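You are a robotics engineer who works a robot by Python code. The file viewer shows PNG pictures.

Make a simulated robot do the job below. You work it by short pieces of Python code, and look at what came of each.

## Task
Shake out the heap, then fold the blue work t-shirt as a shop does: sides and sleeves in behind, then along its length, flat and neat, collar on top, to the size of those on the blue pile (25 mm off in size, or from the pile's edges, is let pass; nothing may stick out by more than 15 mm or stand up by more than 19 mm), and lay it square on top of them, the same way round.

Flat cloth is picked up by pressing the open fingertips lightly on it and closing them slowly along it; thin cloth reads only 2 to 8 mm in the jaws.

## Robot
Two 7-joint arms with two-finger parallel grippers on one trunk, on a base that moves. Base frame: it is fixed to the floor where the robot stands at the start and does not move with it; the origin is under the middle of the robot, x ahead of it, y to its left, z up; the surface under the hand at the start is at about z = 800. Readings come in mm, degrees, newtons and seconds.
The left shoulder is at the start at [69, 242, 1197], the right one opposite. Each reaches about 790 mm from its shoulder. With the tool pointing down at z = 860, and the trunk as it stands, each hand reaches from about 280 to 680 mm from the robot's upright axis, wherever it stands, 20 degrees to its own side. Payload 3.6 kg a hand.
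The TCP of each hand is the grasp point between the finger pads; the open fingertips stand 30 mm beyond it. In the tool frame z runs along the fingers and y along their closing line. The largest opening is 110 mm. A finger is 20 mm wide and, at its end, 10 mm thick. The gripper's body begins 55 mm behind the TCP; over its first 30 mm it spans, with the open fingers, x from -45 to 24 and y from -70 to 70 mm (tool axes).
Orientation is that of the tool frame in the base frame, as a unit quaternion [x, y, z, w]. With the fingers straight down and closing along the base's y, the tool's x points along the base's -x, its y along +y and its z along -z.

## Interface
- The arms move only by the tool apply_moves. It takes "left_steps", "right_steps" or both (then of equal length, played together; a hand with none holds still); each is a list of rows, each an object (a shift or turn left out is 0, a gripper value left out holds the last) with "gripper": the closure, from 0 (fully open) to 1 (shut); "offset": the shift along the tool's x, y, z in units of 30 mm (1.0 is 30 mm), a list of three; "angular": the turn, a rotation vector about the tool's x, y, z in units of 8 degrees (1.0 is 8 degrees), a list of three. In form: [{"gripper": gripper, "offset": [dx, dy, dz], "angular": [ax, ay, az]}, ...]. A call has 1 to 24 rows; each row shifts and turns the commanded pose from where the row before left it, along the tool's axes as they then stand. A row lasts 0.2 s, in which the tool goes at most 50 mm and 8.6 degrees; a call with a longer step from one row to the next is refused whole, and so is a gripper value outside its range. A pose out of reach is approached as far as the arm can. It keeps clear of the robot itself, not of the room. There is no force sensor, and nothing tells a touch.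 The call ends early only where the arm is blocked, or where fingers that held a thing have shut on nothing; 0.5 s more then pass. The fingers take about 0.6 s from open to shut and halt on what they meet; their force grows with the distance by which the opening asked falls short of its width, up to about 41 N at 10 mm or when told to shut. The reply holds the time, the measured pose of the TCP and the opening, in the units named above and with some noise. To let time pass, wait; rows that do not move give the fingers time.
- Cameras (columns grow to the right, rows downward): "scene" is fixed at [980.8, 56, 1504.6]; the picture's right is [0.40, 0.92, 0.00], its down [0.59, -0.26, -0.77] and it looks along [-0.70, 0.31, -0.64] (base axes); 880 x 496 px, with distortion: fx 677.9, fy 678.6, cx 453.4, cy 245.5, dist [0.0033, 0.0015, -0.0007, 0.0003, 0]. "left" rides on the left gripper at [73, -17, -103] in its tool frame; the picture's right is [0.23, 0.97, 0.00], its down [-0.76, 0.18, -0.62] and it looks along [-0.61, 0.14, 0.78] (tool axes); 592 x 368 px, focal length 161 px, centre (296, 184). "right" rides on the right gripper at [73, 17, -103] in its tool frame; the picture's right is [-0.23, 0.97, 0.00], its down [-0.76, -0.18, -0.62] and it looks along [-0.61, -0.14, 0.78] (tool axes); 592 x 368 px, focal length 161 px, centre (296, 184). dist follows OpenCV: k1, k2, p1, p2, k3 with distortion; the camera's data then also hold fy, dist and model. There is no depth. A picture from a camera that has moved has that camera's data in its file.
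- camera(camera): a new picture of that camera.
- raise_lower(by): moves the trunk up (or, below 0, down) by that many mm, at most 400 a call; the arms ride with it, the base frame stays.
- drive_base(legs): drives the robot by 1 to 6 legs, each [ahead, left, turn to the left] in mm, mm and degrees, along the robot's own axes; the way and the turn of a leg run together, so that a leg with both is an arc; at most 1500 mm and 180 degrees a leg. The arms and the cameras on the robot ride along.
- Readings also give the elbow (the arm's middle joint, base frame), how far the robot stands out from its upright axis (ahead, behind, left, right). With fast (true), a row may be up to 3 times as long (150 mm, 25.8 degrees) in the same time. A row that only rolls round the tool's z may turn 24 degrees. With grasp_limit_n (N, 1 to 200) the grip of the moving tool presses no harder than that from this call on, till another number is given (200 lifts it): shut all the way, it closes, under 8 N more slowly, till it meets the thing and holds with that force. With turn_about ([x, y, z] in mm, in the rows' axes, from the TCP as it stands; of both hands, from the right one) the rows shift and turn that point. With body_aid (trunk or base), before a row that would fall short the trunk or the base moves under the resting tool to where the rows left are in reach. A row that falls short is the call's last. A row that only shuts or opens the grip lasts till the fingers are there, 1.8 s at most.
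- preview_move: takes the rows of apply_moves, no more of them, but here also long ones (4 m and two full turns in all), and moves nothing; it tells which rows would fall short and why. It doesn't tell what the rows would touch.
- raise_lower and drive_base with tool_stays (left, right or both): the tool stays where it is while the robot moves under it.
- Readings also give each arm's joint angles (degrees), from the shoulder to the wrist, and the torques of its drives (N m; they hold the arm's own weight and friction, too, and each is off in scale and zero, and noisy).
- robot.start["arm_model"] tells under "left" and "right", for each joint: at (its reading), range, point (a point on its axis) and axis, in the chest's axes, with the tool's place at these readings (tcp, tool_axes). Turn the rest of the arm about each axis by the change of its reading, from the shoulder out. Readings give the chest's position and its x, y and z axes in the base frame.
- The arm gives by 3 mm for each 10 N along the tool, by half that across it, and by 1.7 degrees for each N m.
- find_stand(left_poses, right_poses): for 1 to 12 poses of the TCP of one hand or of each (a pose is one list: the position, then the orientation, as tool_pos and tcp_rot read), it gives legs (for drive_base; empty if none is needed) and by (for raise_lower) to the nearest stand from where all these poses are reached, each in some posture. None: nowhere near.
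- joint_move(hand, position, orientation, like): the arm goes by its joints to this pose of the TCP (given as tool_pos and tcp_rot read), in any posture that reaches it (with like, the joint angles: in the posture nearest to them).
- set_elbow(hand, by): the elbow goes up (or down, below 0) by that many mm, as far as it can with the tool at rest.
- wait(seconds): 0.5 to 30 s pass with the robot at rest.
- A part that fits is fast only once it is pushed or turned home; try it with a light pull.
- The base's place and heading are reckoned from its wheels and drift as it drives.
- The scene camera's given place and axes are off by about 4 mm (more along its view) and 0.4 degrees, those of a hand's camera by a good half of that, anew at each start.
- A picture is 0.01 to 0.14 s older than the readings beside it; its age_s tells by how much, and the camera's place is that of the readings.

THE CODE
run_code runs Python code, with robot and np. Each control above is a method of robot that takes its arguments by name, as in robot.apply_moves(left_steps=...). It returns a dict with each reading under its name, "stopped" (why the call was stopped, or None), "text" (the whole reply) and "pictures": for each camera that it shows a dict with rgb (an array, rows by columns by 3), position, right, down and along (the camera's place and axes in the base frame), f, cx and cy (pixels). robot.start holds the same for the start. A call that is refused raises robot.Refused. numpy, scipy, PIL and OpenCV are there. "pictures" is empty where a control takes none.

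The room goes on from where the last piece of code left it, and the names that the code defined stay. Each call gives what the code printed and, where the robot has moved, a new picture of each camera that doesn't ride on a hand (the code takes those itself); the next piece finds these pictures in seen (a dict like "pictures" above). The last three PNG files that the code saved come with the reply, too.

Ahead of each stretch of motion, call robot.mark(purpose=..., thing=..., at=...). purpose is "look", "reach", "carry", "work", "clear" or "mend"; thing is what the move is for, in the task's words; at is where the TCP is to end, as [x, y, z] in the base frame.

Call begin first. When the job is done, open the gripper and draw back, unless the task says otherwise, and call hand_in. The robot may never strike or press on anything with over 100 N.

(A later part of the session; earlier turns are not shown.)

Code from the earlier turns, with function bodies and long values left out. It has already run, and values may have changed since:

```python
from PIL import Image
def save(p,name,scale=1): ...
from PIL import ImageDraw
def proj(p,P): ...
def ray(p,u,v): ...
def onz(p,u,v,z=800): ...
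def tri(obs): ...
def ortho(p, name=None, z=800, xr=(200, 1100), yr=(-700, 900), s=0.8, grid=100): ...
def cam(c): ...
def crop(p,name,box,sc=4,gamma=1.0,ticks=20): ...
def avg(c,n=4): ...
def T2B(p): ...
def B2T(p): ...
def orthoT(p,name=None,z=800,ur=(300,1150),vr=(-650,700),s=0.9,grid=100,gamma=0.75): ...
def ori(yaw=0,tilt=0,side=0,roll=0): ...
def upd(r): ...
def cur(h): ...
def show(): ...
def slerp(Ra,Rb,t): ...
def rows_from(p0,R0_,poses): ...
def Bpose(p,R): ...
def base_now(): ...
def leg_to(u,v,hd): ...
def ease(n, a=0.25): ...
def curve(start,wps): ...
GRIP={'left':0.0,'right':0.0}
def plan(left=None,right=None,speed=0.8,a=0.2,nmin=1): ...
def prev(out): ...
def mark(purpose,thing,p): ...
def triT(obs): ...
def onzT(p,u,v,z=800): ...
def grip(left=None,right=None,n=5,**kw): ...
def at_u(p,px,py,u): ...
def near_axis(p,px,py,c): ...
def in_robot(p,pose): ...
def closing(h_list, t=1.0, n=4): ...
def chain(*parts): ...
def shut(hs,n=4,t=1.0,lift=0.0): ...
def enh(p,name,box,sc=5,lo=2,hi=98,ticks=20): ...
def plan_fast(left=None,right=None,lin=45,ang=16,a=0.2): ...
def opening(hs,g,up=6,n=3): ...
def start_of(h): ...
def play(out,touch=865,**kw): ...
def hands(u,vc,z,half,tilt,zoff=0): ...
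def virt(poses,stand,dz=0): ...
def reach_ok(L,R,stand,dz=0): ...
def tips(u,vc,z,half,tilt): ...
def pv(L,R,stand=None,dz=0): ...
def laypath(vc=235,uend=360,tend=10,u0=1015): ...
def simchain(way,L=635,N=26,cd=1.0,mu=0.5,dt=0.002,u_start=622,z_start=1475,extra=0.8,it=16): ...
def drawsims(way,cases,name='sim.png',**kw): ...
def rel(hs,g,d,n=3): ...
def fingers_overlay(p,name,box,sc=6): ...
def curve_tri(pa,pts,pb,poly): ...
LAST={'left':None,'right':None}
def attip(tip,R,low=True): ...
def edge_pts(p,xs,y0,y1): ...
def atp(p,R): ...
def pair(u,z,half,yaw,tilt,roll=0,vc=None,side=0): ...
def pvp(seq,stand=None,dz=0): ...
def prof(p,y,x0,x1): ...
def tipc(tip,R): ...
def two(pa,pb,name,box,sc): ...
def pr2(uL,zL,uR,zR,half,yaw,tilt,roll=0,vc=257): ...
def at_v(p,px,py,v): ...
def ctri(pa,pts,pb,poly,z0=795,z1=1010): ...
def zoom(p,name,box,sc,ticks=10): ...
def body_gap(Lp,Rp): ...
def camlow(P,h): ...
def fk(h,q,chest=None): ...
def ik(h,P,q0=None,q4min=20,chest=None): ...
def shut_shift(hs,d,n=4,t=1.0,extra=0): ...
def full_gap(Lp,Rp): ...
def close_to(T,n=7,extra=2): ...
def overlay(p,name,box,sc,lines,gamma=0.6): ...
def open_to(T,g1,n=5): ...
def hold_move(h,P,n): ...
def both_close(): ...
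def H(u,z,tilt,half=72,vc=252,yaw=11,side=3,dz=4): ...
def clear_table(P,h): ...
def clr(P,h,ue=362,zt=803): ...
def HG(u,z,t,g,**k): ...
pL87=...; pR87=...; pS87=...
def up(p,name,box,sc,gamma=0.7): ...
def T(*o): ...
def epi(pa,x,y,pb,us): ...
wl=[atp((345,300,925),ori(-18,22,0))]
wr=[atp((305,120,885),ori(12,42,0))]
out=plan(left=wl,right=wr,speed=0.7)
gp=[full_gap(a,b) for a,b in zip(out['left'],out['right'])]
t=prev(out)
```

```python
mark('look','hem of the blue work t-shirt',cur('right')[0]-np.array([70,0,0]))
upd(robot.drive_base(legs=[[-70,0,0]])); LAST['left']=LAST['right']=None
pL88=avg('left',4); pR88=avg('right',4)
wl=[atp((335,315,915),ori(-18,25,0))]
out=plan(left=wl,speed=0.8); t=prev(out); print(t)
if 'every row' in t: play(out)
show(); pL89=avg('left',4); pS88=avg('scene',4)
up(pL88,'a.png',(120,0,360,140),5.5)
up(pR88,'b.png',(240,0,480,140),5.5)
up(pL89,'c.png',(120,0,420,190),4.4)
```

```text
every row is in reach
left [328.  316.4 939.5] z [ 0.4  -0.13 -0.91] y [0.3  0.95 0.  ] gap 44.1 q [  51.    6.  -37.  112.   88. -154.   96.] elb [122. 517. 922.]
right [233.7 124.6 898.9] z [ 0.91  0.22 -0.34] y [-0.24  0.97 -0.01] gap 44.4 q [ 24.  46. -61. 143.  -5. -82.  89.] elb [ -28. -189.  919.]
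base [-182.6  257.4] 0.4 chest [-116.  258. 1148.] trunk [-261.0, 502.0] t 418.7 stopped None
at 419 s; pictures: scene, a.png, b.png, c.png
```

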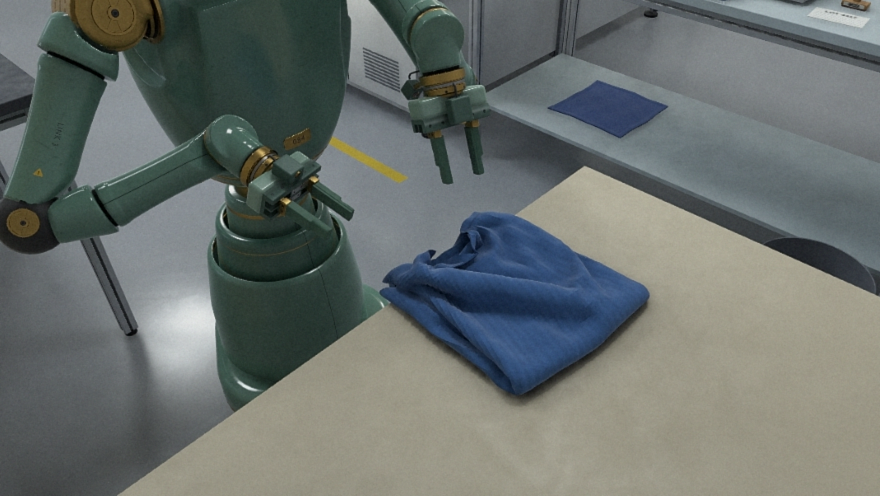

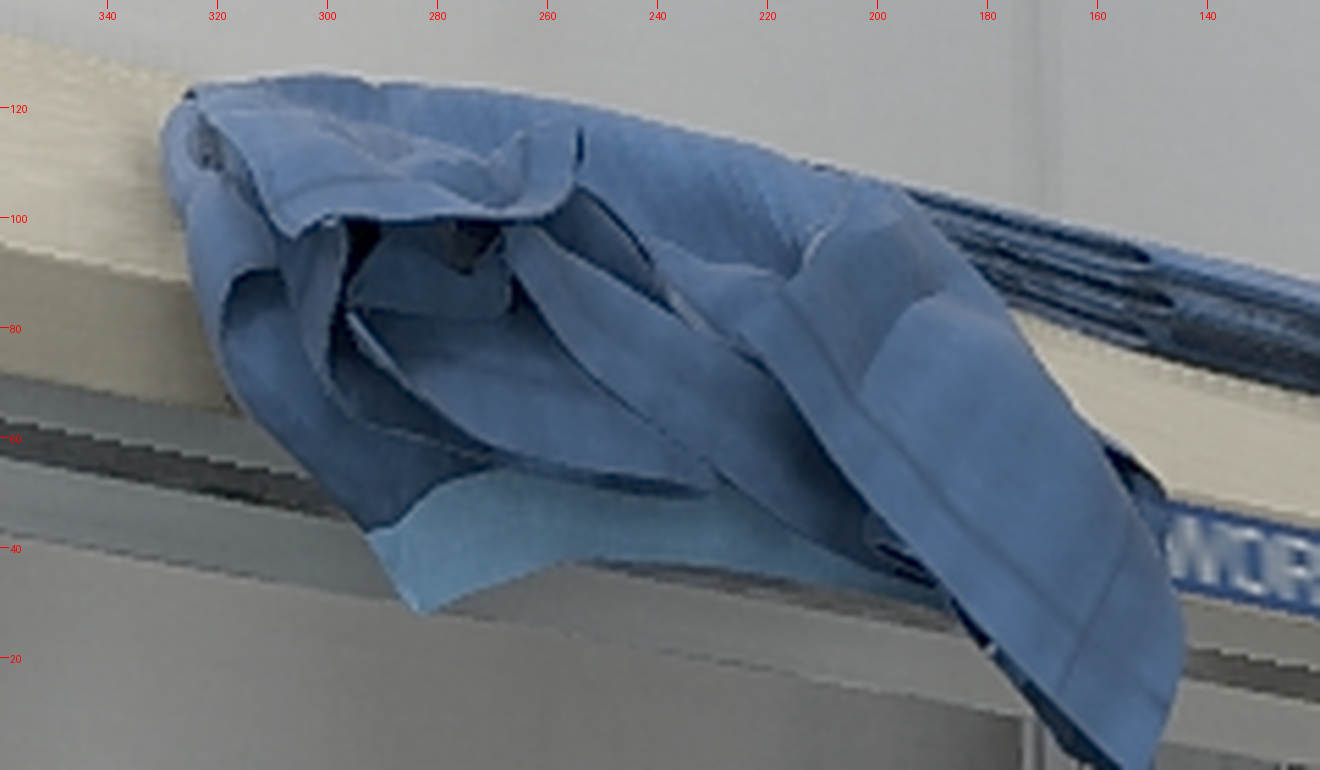

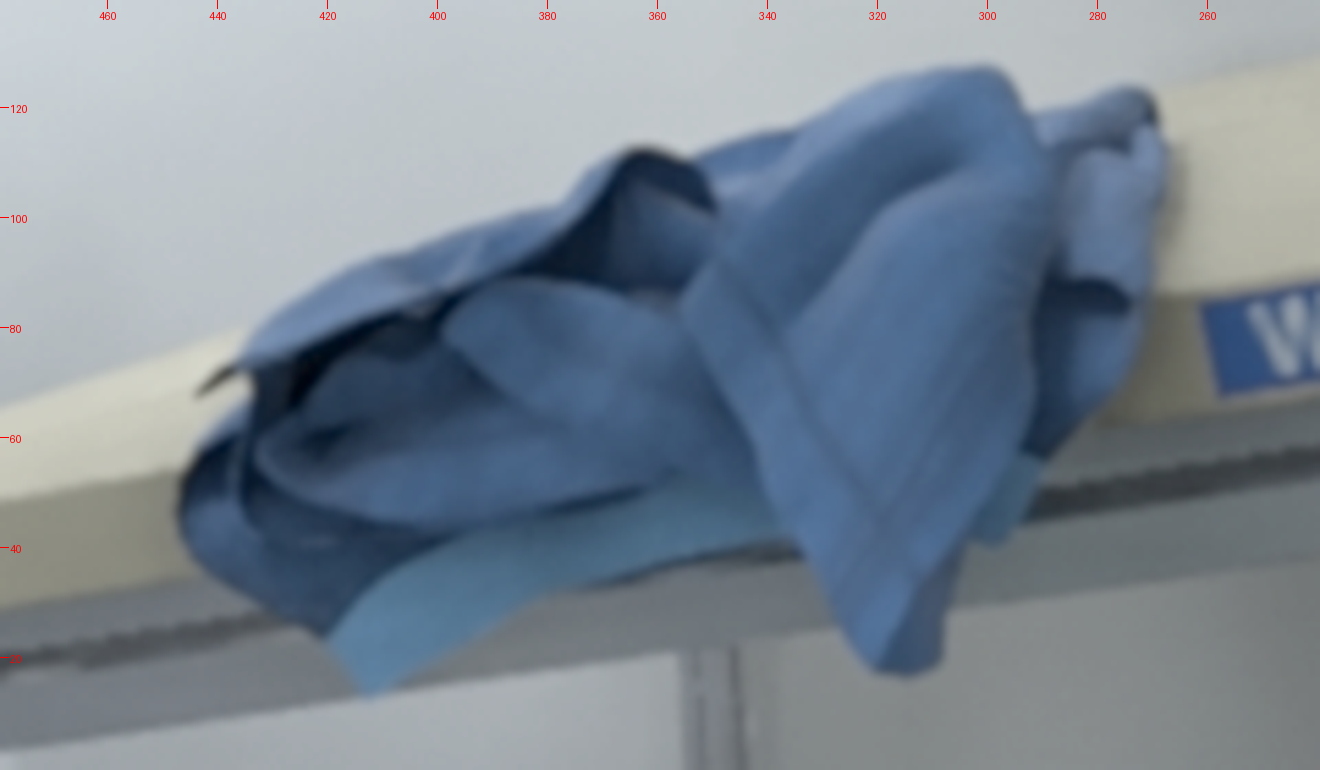

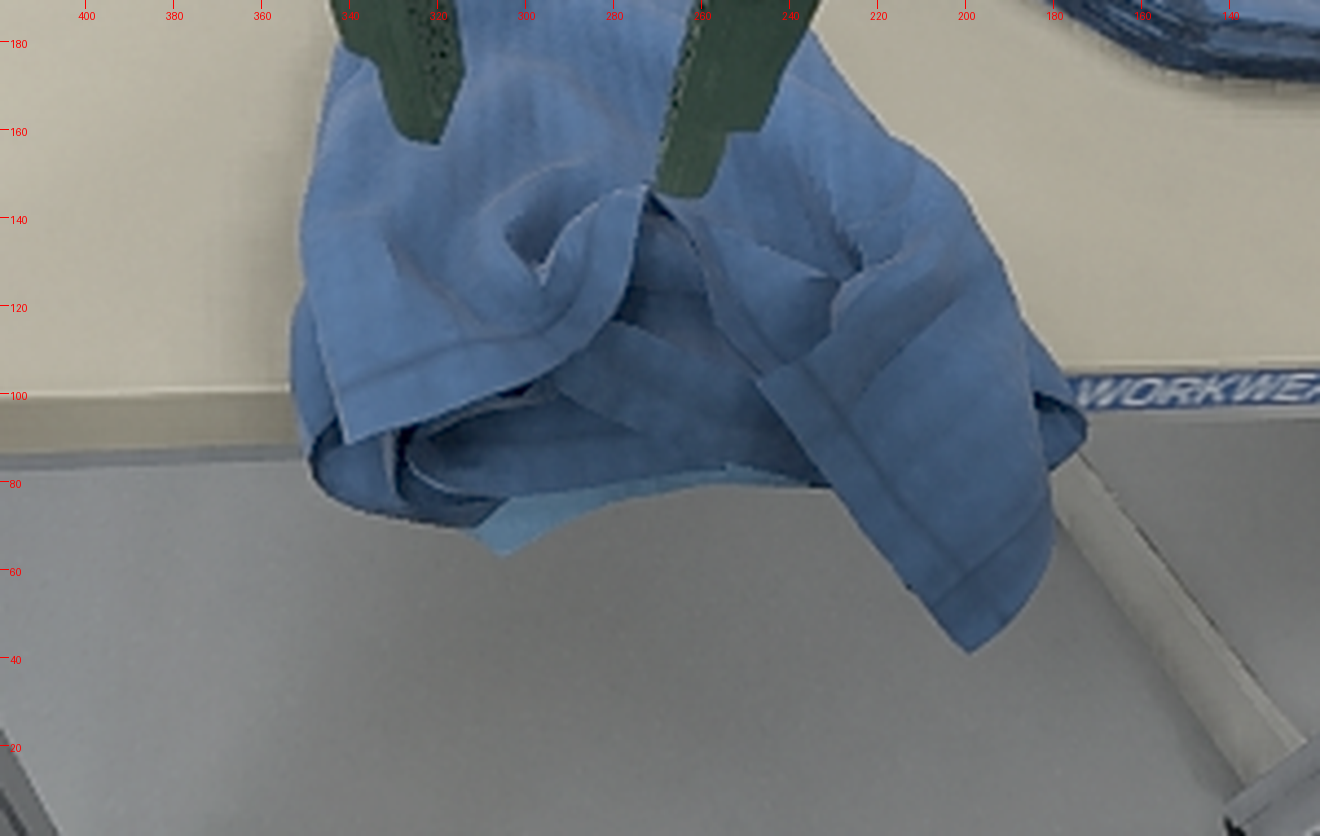

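```python
print('right tip',T((pL89,199,41),(pR88,318,17)),T((pL89,199,41),(pR88,310,18)))
print('seam x hem',T((pL89,206,52),(pL88,167,13),(pR88,327,30)))
print('stitch cross',T((pL89,201,58),(pL88,161,24),(pR88,320,41)))
print('right edge',ctri(pR88,[(308,30),(303,45),(292,65),(290,90)],pL89,[(199,41),(186,52),(181,65),(181,85),(185,110)],700,860))
print('hem edge',ctri(pR88,[(327,30),(338,48),(346,65),(355,83)],pL89,[(199,41),(214,57),(230,80),(247,103)],700,860))
print('left flap corner',T((pL88,231,50),(pR88,360,52)),T((pL88,231,50),(pL89,254,83),(pR88,360,52)))
print('left flap hem',ctri(pL88,[(240,49),(255,52),(270,55),(285,60),(297,67)],pL89,[(254,83),(280,80),(303,77),(320,73),(328,76),(332,85)],740,840))
print('neck pt',T((pL88,283,28),(pR88,412,13),(pL89,305,63)),T((pL88,293,42),(pR88,420,24),(pL89,312,70)))
print('left rim corner',T((pL88,307,97),(pL89,341,89),(pR88,444,68)))
```

```text
right tip ([299.0, 183.0, 770.0], [0.5, 0.5]) ([302.0, 178.0, 766.0], [1.9, 1.9])
seam x hem ([306.0, 192.0, 777.0], [2.9, 2.7, 1.9])
stitch cross ([307.0, 184.0, 785.0], [2.6, 2.4, 1.4])
right edge [([303.0, 173.0, 776.0], 0.6), ([305.0, 167.0, 786.0], 0.5), ([319.0, 155.0, 797.0], 0.3), ([337.0, 150.0, 816.0], 0.7)]
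hem edge [([301.0, 192.0, 779.0], 0.2), ([312.0, 206.0, 792.0], 0.3), ([324.0, 220.0, 805.0], 0.2), ([337.0, 236.0, 823.0], 0.4)]
left flap corner ([339.0, 248.0, 787.0], [2.3, 2.3]) ([340.0, 246.0, 788.0], [3.5, 3.4, 2.3])
left flap hem [([345.0, 256.0, 780.0], 0.4), ([343.0, 277.0, 780.0], 0.4), ([341.0, 298.0, 782.0], 0.4), ([336.0, 320.0, 786.0], 0.5), ([334.0, 337.0, 791.0], 0.0)]
neck pt ([333.0, 312.0, 760.0], [3.3, 2.5, 2.7]) ([335.0, 324.0, 771.0], [4.4, 3.4, 5.0])
left rim corner ([329.0, 356.0, 825.0], [3.5, 2.5, 3.1])
at 419 s; pictures: none, as the robot has not moved
```

```python
up(pL89,'a.png',(190,40,350,150),8.3,0.55)
up(pL88,'b.png',(160,15,320,120),8.3,0.55)
print('back hem L88/L89',ctri(pL88,[(265,96),(258,83),(245,70),(228,54),(215,45),(205,38)],pL89,[(298,105),(290,99),(280,93),(260,85),(245,81),(232,79)],740,850))
print('back hem L88/R88',ctri(pL88,[(265,96),(258,83),(245,70),(228,54),(215,45)],pR88,[(399,80),(390,68),(375,60),(360,54),(340,45)],740,850))
print('rib lower',ctri(pL88,[(255,37),(235,35),(215,32),(195,30)],pR88,[(385,31),(365,35),(350,39),(335,42)],740,850))
print('front hem',ctri(pL89,[(247,103),(256,115),(260,128),(270,144),(276,135),(281,118),(295,104),(320,95)],pL88,[(222,77),(232,82),(240,90),(245,98),(254,106),(254,118),(256,104),(265,100),(285,100),(307,97)],780,880))
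```

```text
back hem L88/L89 [([339.0, 300.0, 828.0], 1.0), ([342.0, 287.0, 814.0], 0.4), ([341.0, 268.0, 803.0], 0.5), ([342.0, 242.0, 788.0], 0.5), ([340.0, 224.0, 782.0], 0.4), ([342.0, 209.0, 776.0], 0.1)]
back hem L88/R88 [([339.0, 300.0, 828.0], 0.4), ([337.0, 289.0, 816.0], 0.3), ([337.0, 270.0, 804.0], 0.3), ([339.0, 243.0, 790.0], 0.3), ([335.0, 228.0, 784.0], 0.2)]
rib lower [([336.0, 279.0, 768.0], 5.5), ([316.0, 265.0, 778.0], 4.1), ([300.0, 252.0, 785.0], 3.7), ([286.0, 241.0, 792.0], 2.3)]
front hem [([351.0, 236.0, 816.0], 0.2), ([367.0, 244.0, 820.0], 0.1), ([385.0, 245.0, 826.0], 0.1), ([404.0, 258.0, 840.0], 0.1), ([392.0, 269.0, 833.0], 0.0), ([359.0, 284.0, 836.0], 0.1), ([343.0, 303.0, 832.0], 0.3), ([335.0, 332.0, 828.0], 0.3)]
at 419 s; pictures: a.png, b.png
```

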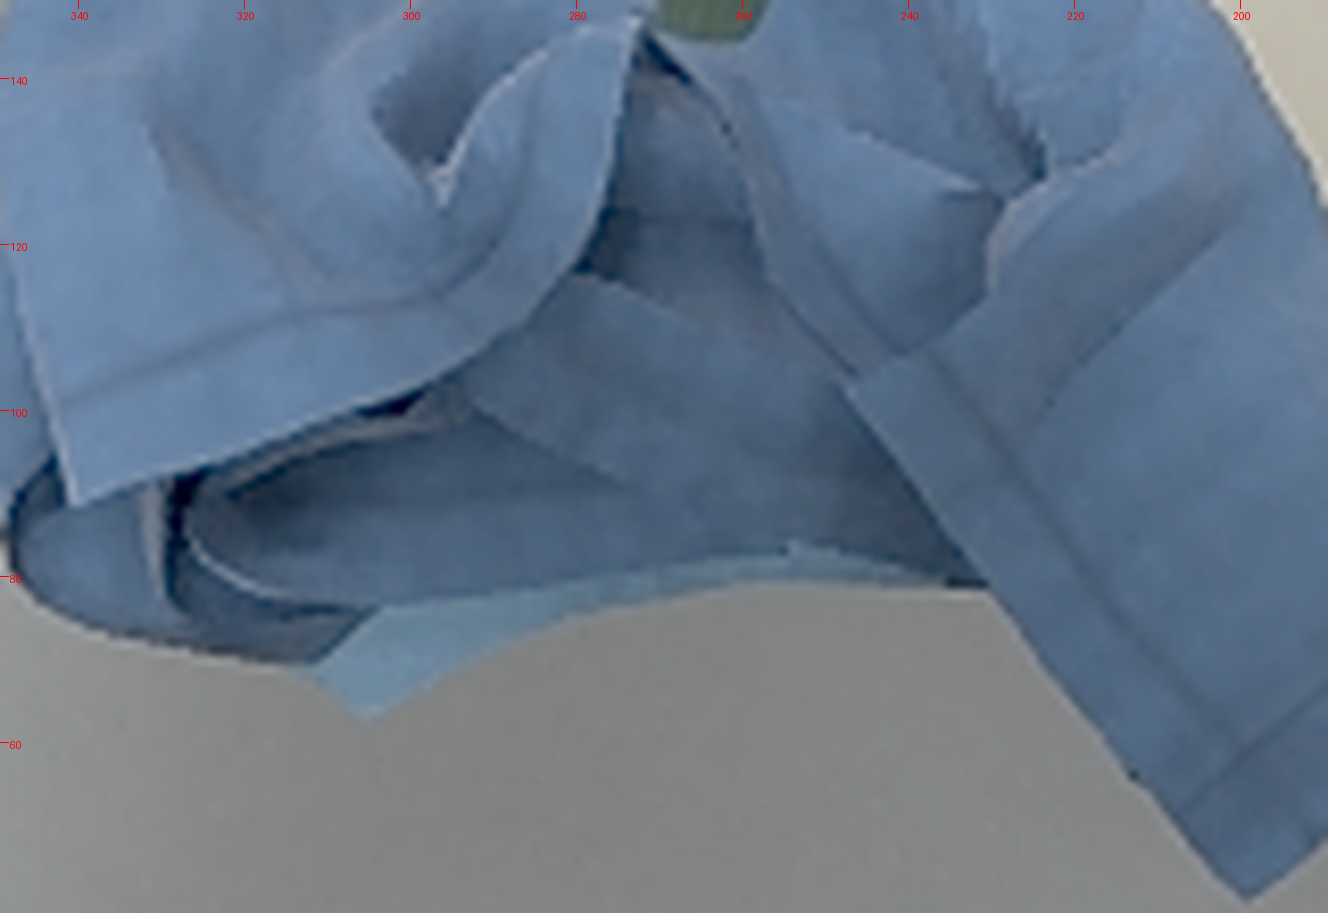

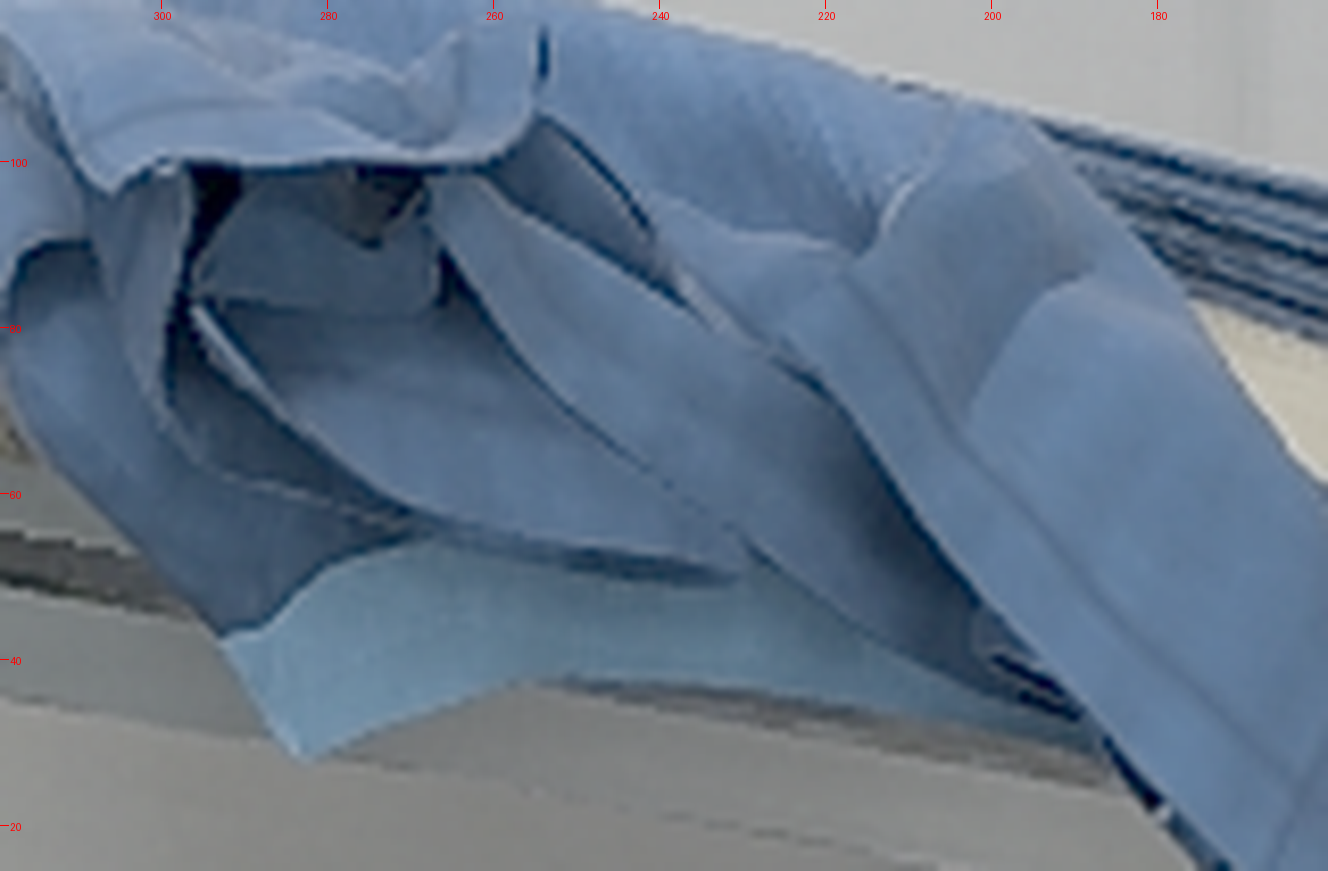

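```python
def E(h,u,v,z,tilt=90,yaw=0):
    """end pinch: (u,v,z) is the middle of the finger ends; yaw>0 turns the fingers inward"""
    R=ori(-yaw,tilt,0,-90) if h=='left' else ori(yaw,tilt,0,90)
    return tipc((u,v,z),R)
gL=1-34/110; gR=1-44/110
wl=[(*E('left',300,352,870,62,10),gL),(*E('left',305,345,826,88,14),gL)]
wr=[(*E('right',280,170,860,80,14),gR),(*E('right',292,212,826,88,18),gR)]
out=plan(left=wl,right=wr,speed=0.9)
gp=[full_gap(a,b) for a,b in zip(out['left'],out['right'])]; print(gp)
print(full_gap(E('left',355,333,824,88,14),E('right',352,226,817,88,18)))
print([min(clr(a,h).values()) for h in out for a in out[h]])
t=prev(out); print(len(out['right']),t)
```

```text
[115.0, 113.0, 112.0, 112.0, 112.0, 103.0, 95.0, 92.0, 92.0, 95.0, 90.0, 88.0, 88.0, 85.0, 79.0, 63.0, 50.0, 46.0]
20.0
[92, 92, 94, 94, 93, 92, 91, 89, 86, 82, 78, 73, 67, 59, 50, 45, 44, 43, 108, 108, 108, 108, 108, 107, 105, 103, 100, 96, 93, 89, 84, 79, 74, 63, 57, 55]
18 every row is in reach
at 419 s; pictures: scene
```

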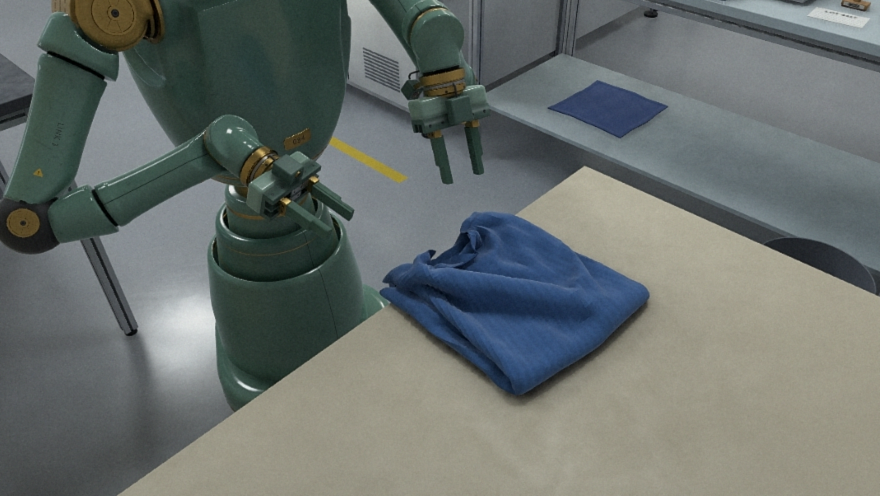

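```python
wl=[(*E('left',295,360,870,62,16),gL),(*E('left',308,353,825,88,24),gL)]
wr=[(*E('right',272,175,860,80,12),gR),(*E('right',285,224,818,88,8),gR)]
out=plan(left=wl,right=wr,speed=0.95)
gp=[full_gap(a,b) for a,b in zip(out['left'],out['right'])]; print(min(gp))
print(full_gap(E('left',355,333,824,88,24),E('right',345,231,817,88,8)))
t=prev(out); print(len(out['right']),t)
if 'every row' in t and min(gp)>15:
    mark('mend','hem of the blue work t-shirt',wr[-1][0])
    play(out); show()
    pL90=avg('left',4); pR90=avg('right',4); pS90=avg('scene',4)
    crop(pL90,'a.png',(170,0,430,220),4.3,0.6,20)
    crop(pR90,'b.png',(170,0,430,220),4.3,0.6,20)
    crop(pS90,'c.png',(330,180,540,330),6,0.65,10)
```

```text
42.0
15.0
18 every row is in reach
left [280.1 365.9 825.8] z [ 0.91 -0.41 -0.04] y [ 0.03 -0.02  1.  ] gap 35.3 q [ 49.  45. -96. 114. -45. -68.  40.] elb [ 48. 700. 952.]
right [255.6 220.5 818.9] z [ 0.99  0.13 -0.03] y [-0.03 -0.   -1.  ] gap 44.4 q [ 40.  25. -92. 108. -31. -97.  36.] elb [ 46. -88. 885.]
base [-182.6  257.4] 0.4 chest [-116.  259. 1148.] trunk [-261.0, 502.0] t 422.6 stopped None
at 423 s; pictures: scene, a.png, b.png, c.png
```

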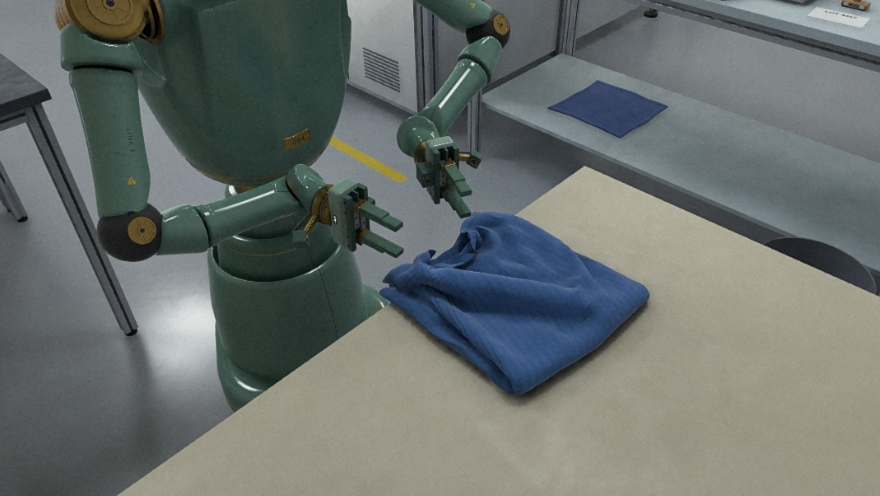

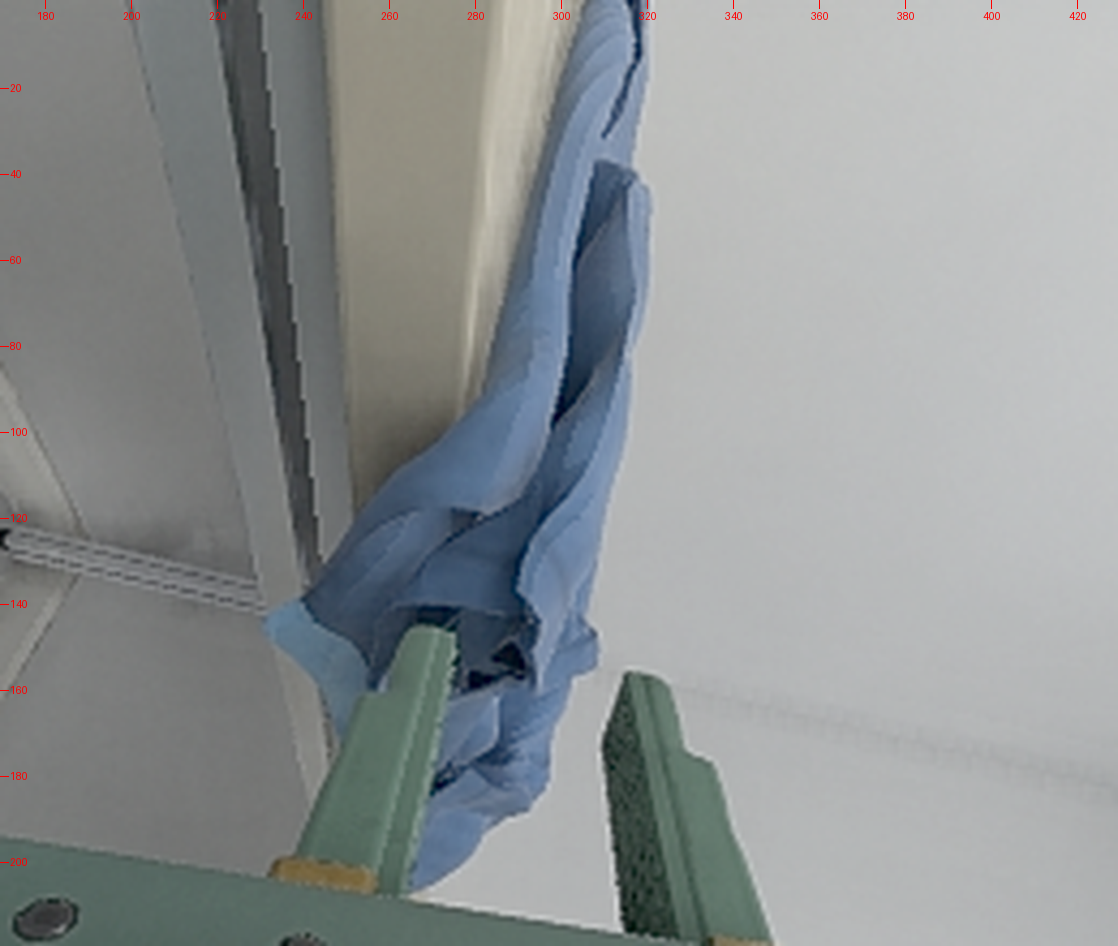

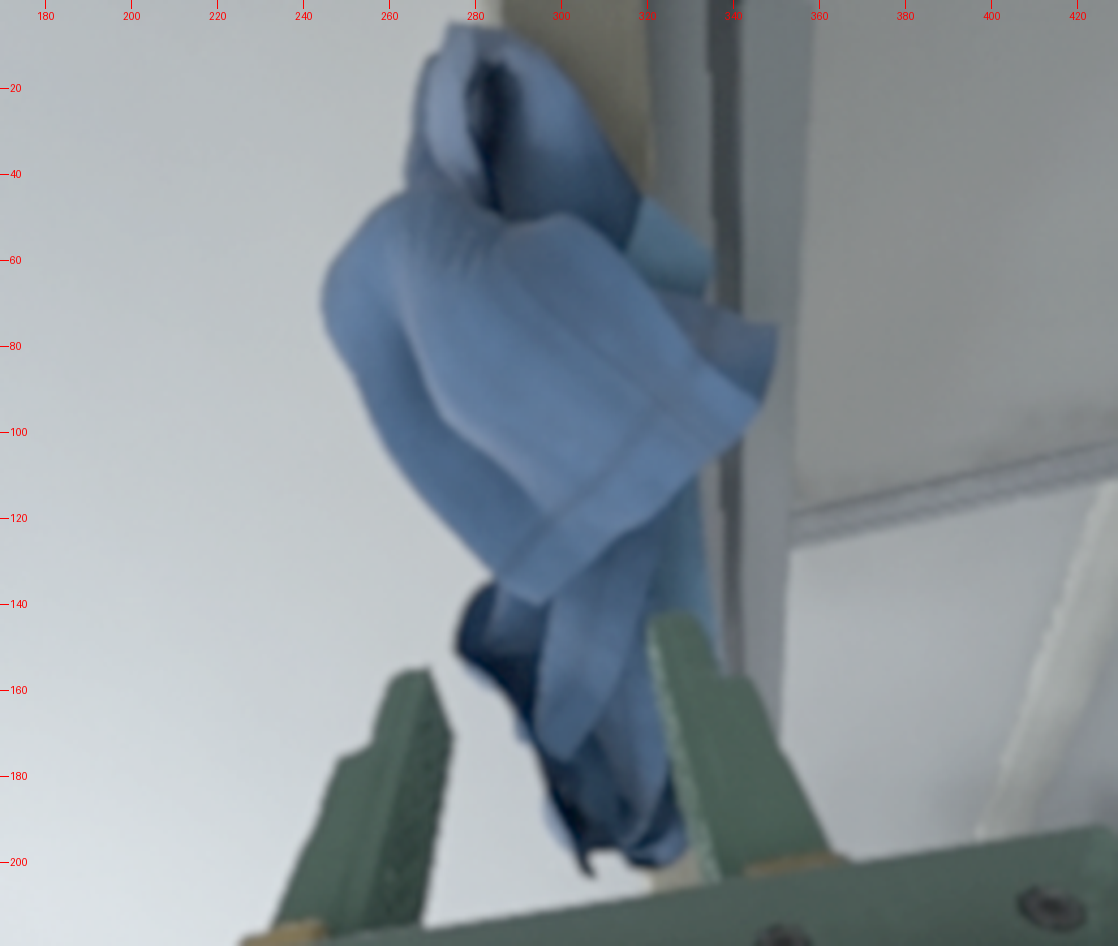

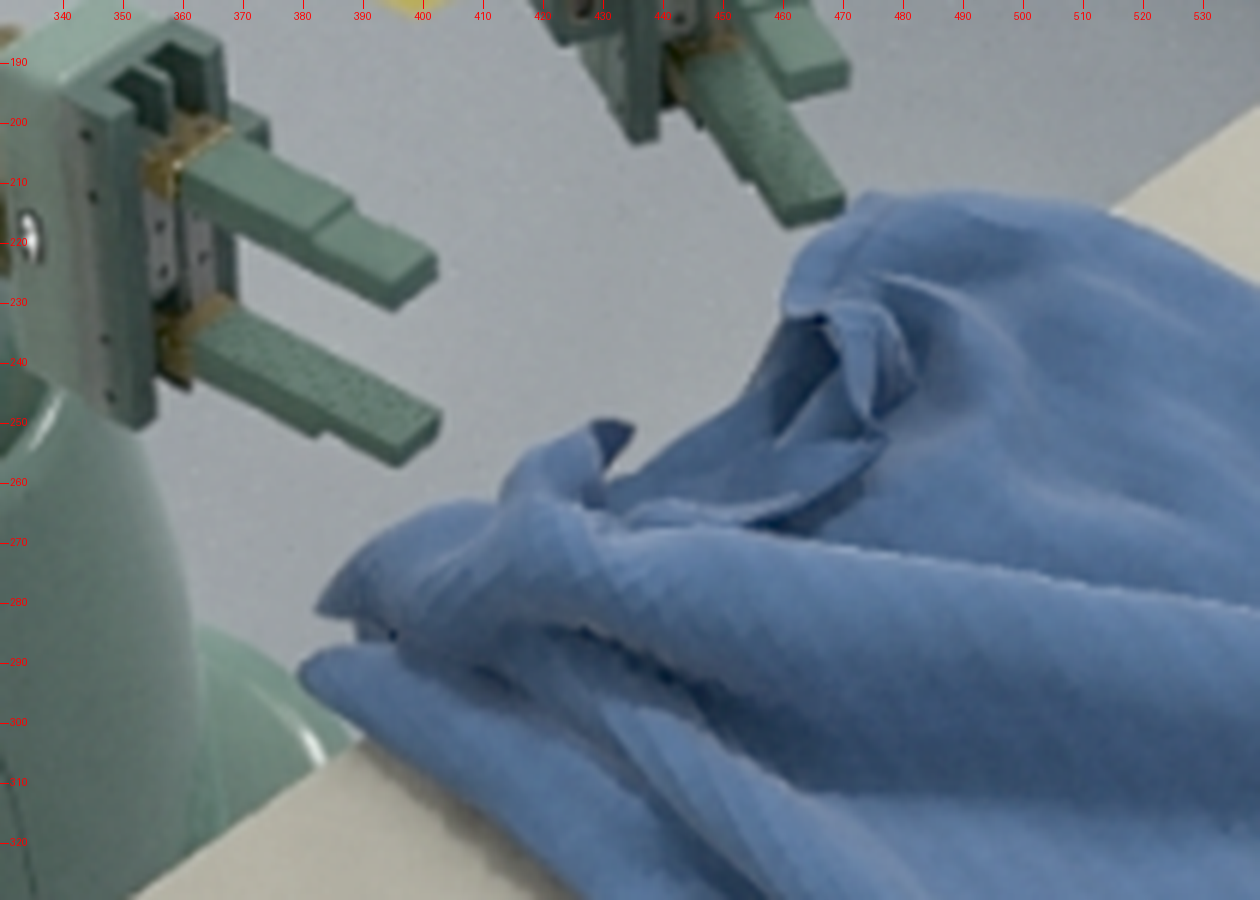

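```python
import inspect
show()
pS=avg('scene',3); pL=avg('left',3); pR=avg('right',3)
crop(pS,'s.png',(250,0,750,330),2.4,0.8,True) if False else None
```

```text
left [280.1 365.9 825.8] z [ 0.91 -0.41 -0.04] y [ 0.03 -0.02  1.  ] gap 35.3 q [ 49.  45. -96. 114. -45. -68.  40.] elb [ 48. 700. 952.]
right [255.6 220.5 818.9] z [ 0.99  0.13 -0.03] y [-0.03 -0.   -1.  ] gap 44.4 q [ 40.  25. -92. 108. -31. -97.  36.] elb [ 46. -88. 885.]
base [-182.6  257.4] 0.4 chest [-116.  259. 1148.] trunk [-261.0, 502.0] t 422.6 stopped None
at 423 s; pictures: none, as the robot has not moved
```

```python
up(pL,'l.png',(130,40,470,300),3.2); up(pR,'r.png',(130,40,470,300),3.2)
orthoT(pS,'s.png',815,(280,720),(60,450),2.4,50,0.8)
```

```text
at 423 s; pictures: l.png, r.png, s.png
```

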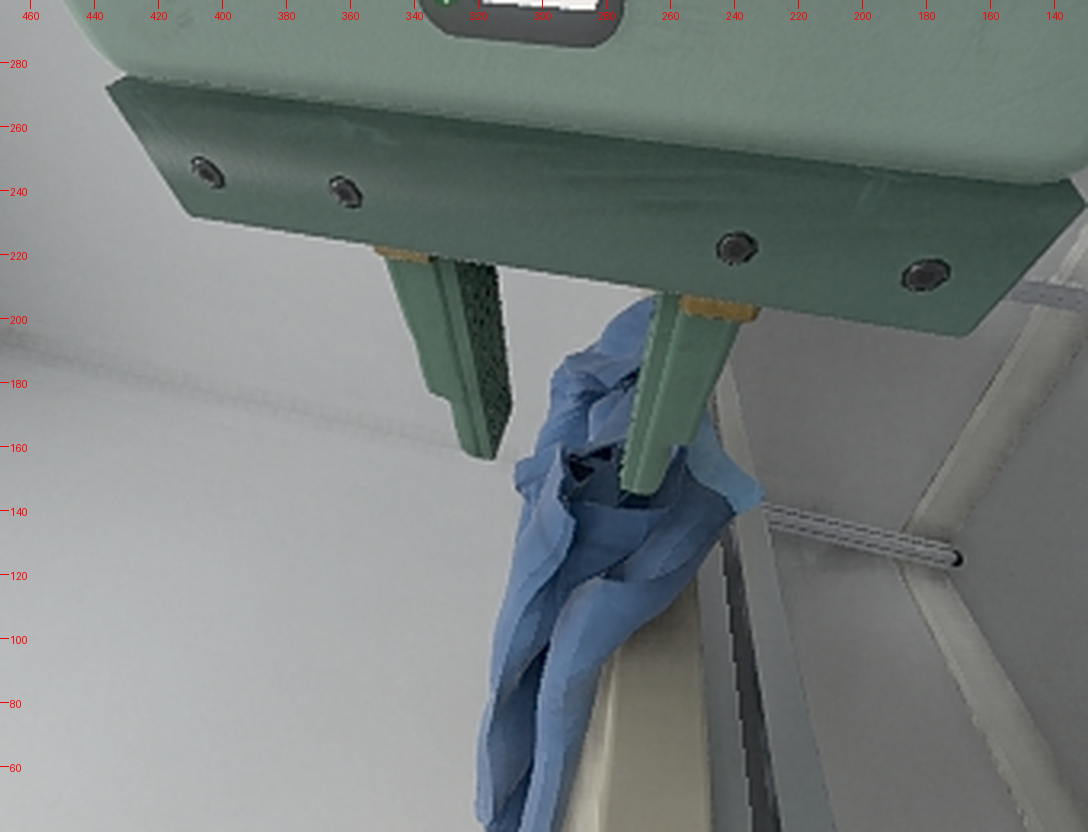

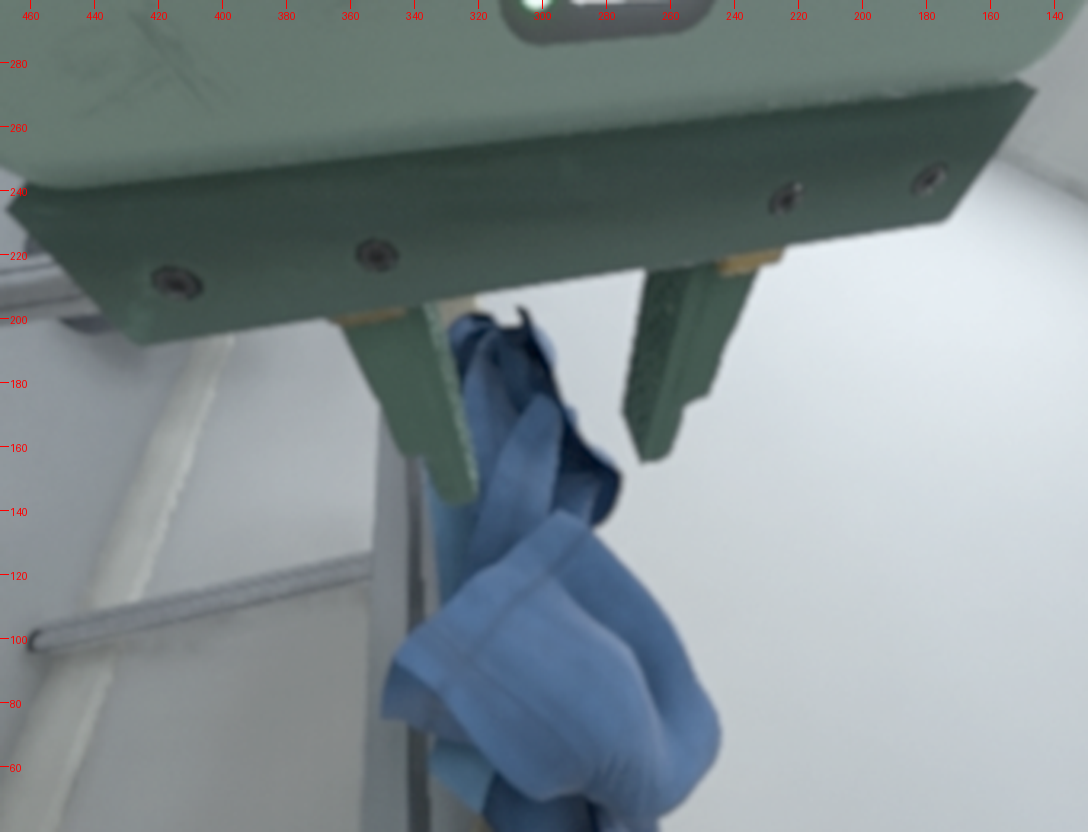

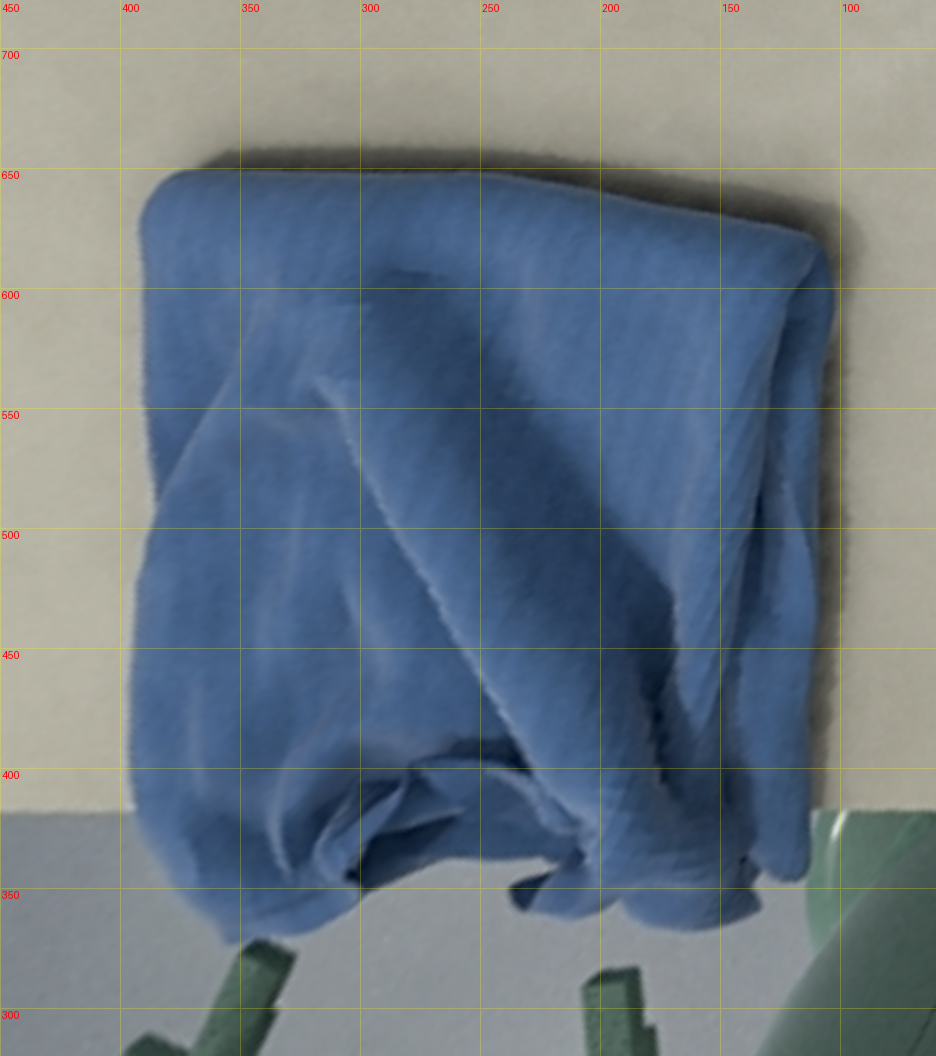

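```python
for Lp,Rp in [(E('left',308,353,825,88,24),E('right',345,230,817,88,8)),(E('left',355,335,824,88,24),E('right',350,227,817,88,8)),(E('left',355,338,824,88,24),E('right',350,205,828,88,8)),(E('left',350,358,835,88,15),E('right',348,130,835,88,8))]:
    print(full_gap(Lp,Rp),clr(Lp,'left'),clr(Rp,'right'))
def fing(P,gap):
    p,R=P[0],P[1]; out=[]
    for s in(-1,1):
        out.append([p+R@np.array([x,s*gap/2,z]) for x,z in((-10,-20),(-10,30),(10,30),(10,-20))])
    return out
Rp=E('right',348,229,817,88,8); Lp=E('left',355,335,824,88,24)
ov=[(f,(255,255,0)) for f in fing(Rp,44)]+[(f,(255,0,0)) for f in fing(Lp,35)]
overlay(pS,'s.png',(330,60,640,260),3.5,ov)
overlay(pR,'r.png',(200,40,400,240),5,ov)
overlay(pL,'l.png',(200,40,400,240),5,ov)
```

```text
44.0 {'body': 123, 'cam': 124, 'fing': 38} {'body': 86, 'cam': 107, 'fing': 4}
22.0 {'body': 63, 'cam': 77, 'fing': -8} {'body': 81, 'cam': 102, 'fing': -1}
45.0 {'body': 76, 'cam': 77, 'fing': -8} {'body': 81, 'cam': 108, 'fing': -1}
121.0 {'body': 89, 'cam': 102, 'fing': 3} {'body': 93, 'cam': 117, 'fing': 3}
at 423 s; pictures: s.png, r.png, l.png
```

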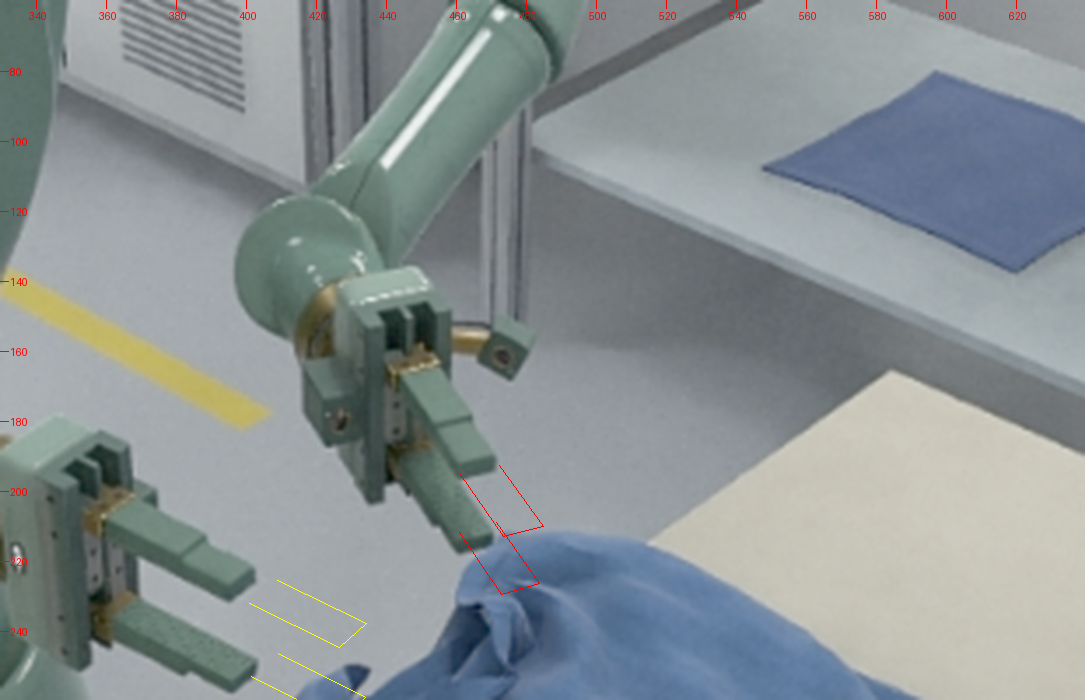

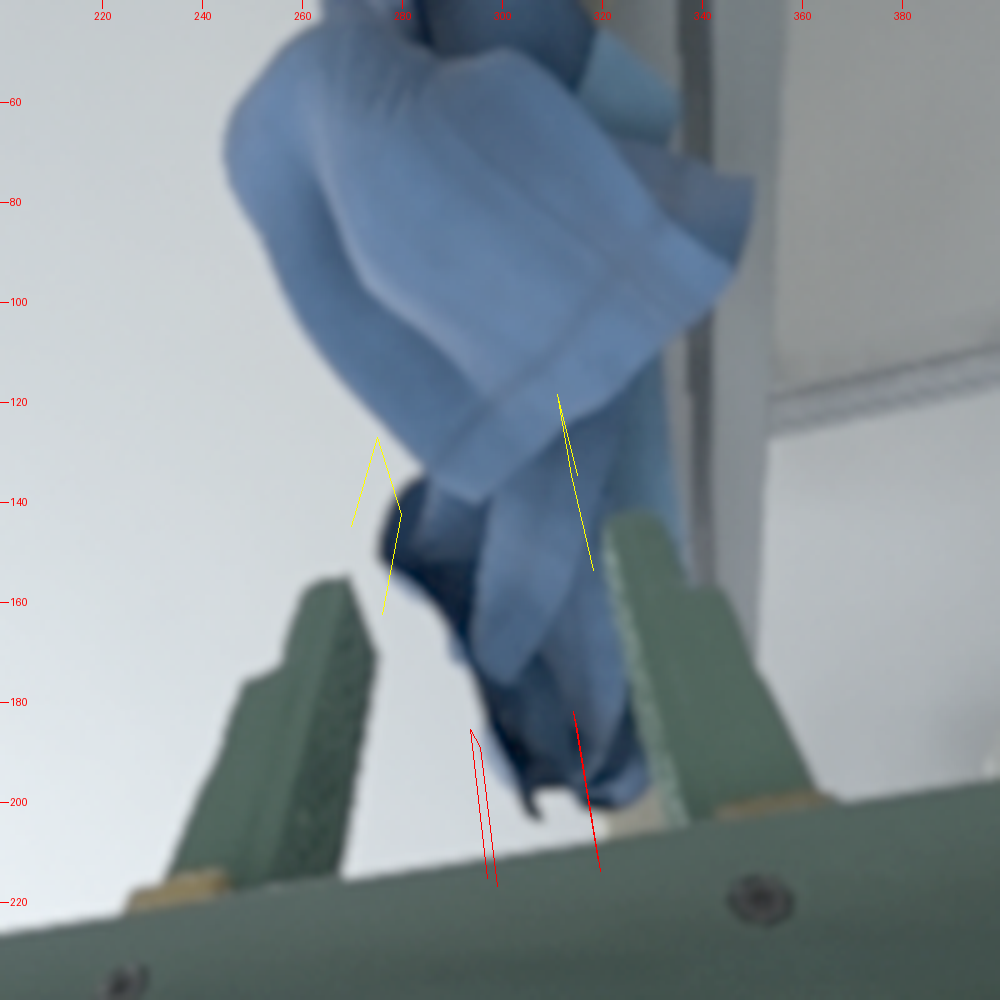

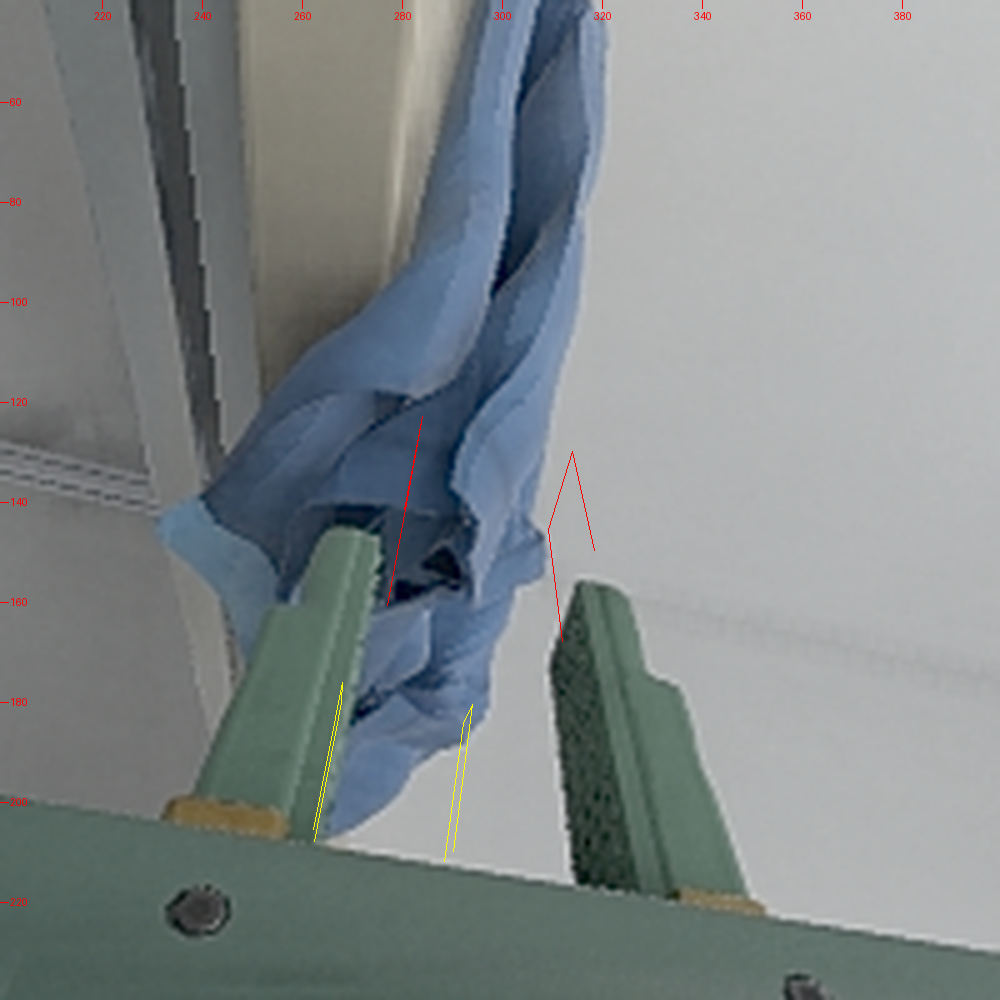

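```python
mark('reach','blue work t-shirt (hem)',E('right',344,230,817,88,8)[0])
Rp=E('right',342,231,816,88,8); Lp=E('left',322,348,825,88,24)
print(full_gap(Lp,Rp))
o=plan(left=[(*Lp,GRIP['left'])],right=[(*Rp,GRIP['right'])],speed=0.35)
print(len(o['right']),prev(o)[:200])
r=play(o); show()
pS=avg('scene',2); pL=avg('left',2); pR=avg('right',2)
crop(pS,'s.png',(370,140,570,300),5,0.7); up(pR,'r.png',(200,40,400,240),5); up(pL,'l.png',(200,40,400,240),5)
```

```text
33.0
4 every row is in reach
left [295.1 361.7 826.2] z [ 0.91 -0.41 -0.04] y [ 0.04 -0.02  1.  ] gap 35.3 q [ 50.  44. -95. 112. -44. -67.  40.] elb [ 56. 695. 952.]
right [313.2 227.2 817.6] z [ 0.99  0.14 -0.03] y [-0.03 -0.   -1.  ] gap 44.4 q [ 46.  22. -90. 100. -28. -90.  37.] elb [ 77. -74. 899.]
base [-182.6  257.4] 0.4 chest [-116.  259. 1148.] trunk [-261.0, 502.0] t 423.8 stopped None
at 424 s; pictures: scene, s.png, r.png, l.png
```

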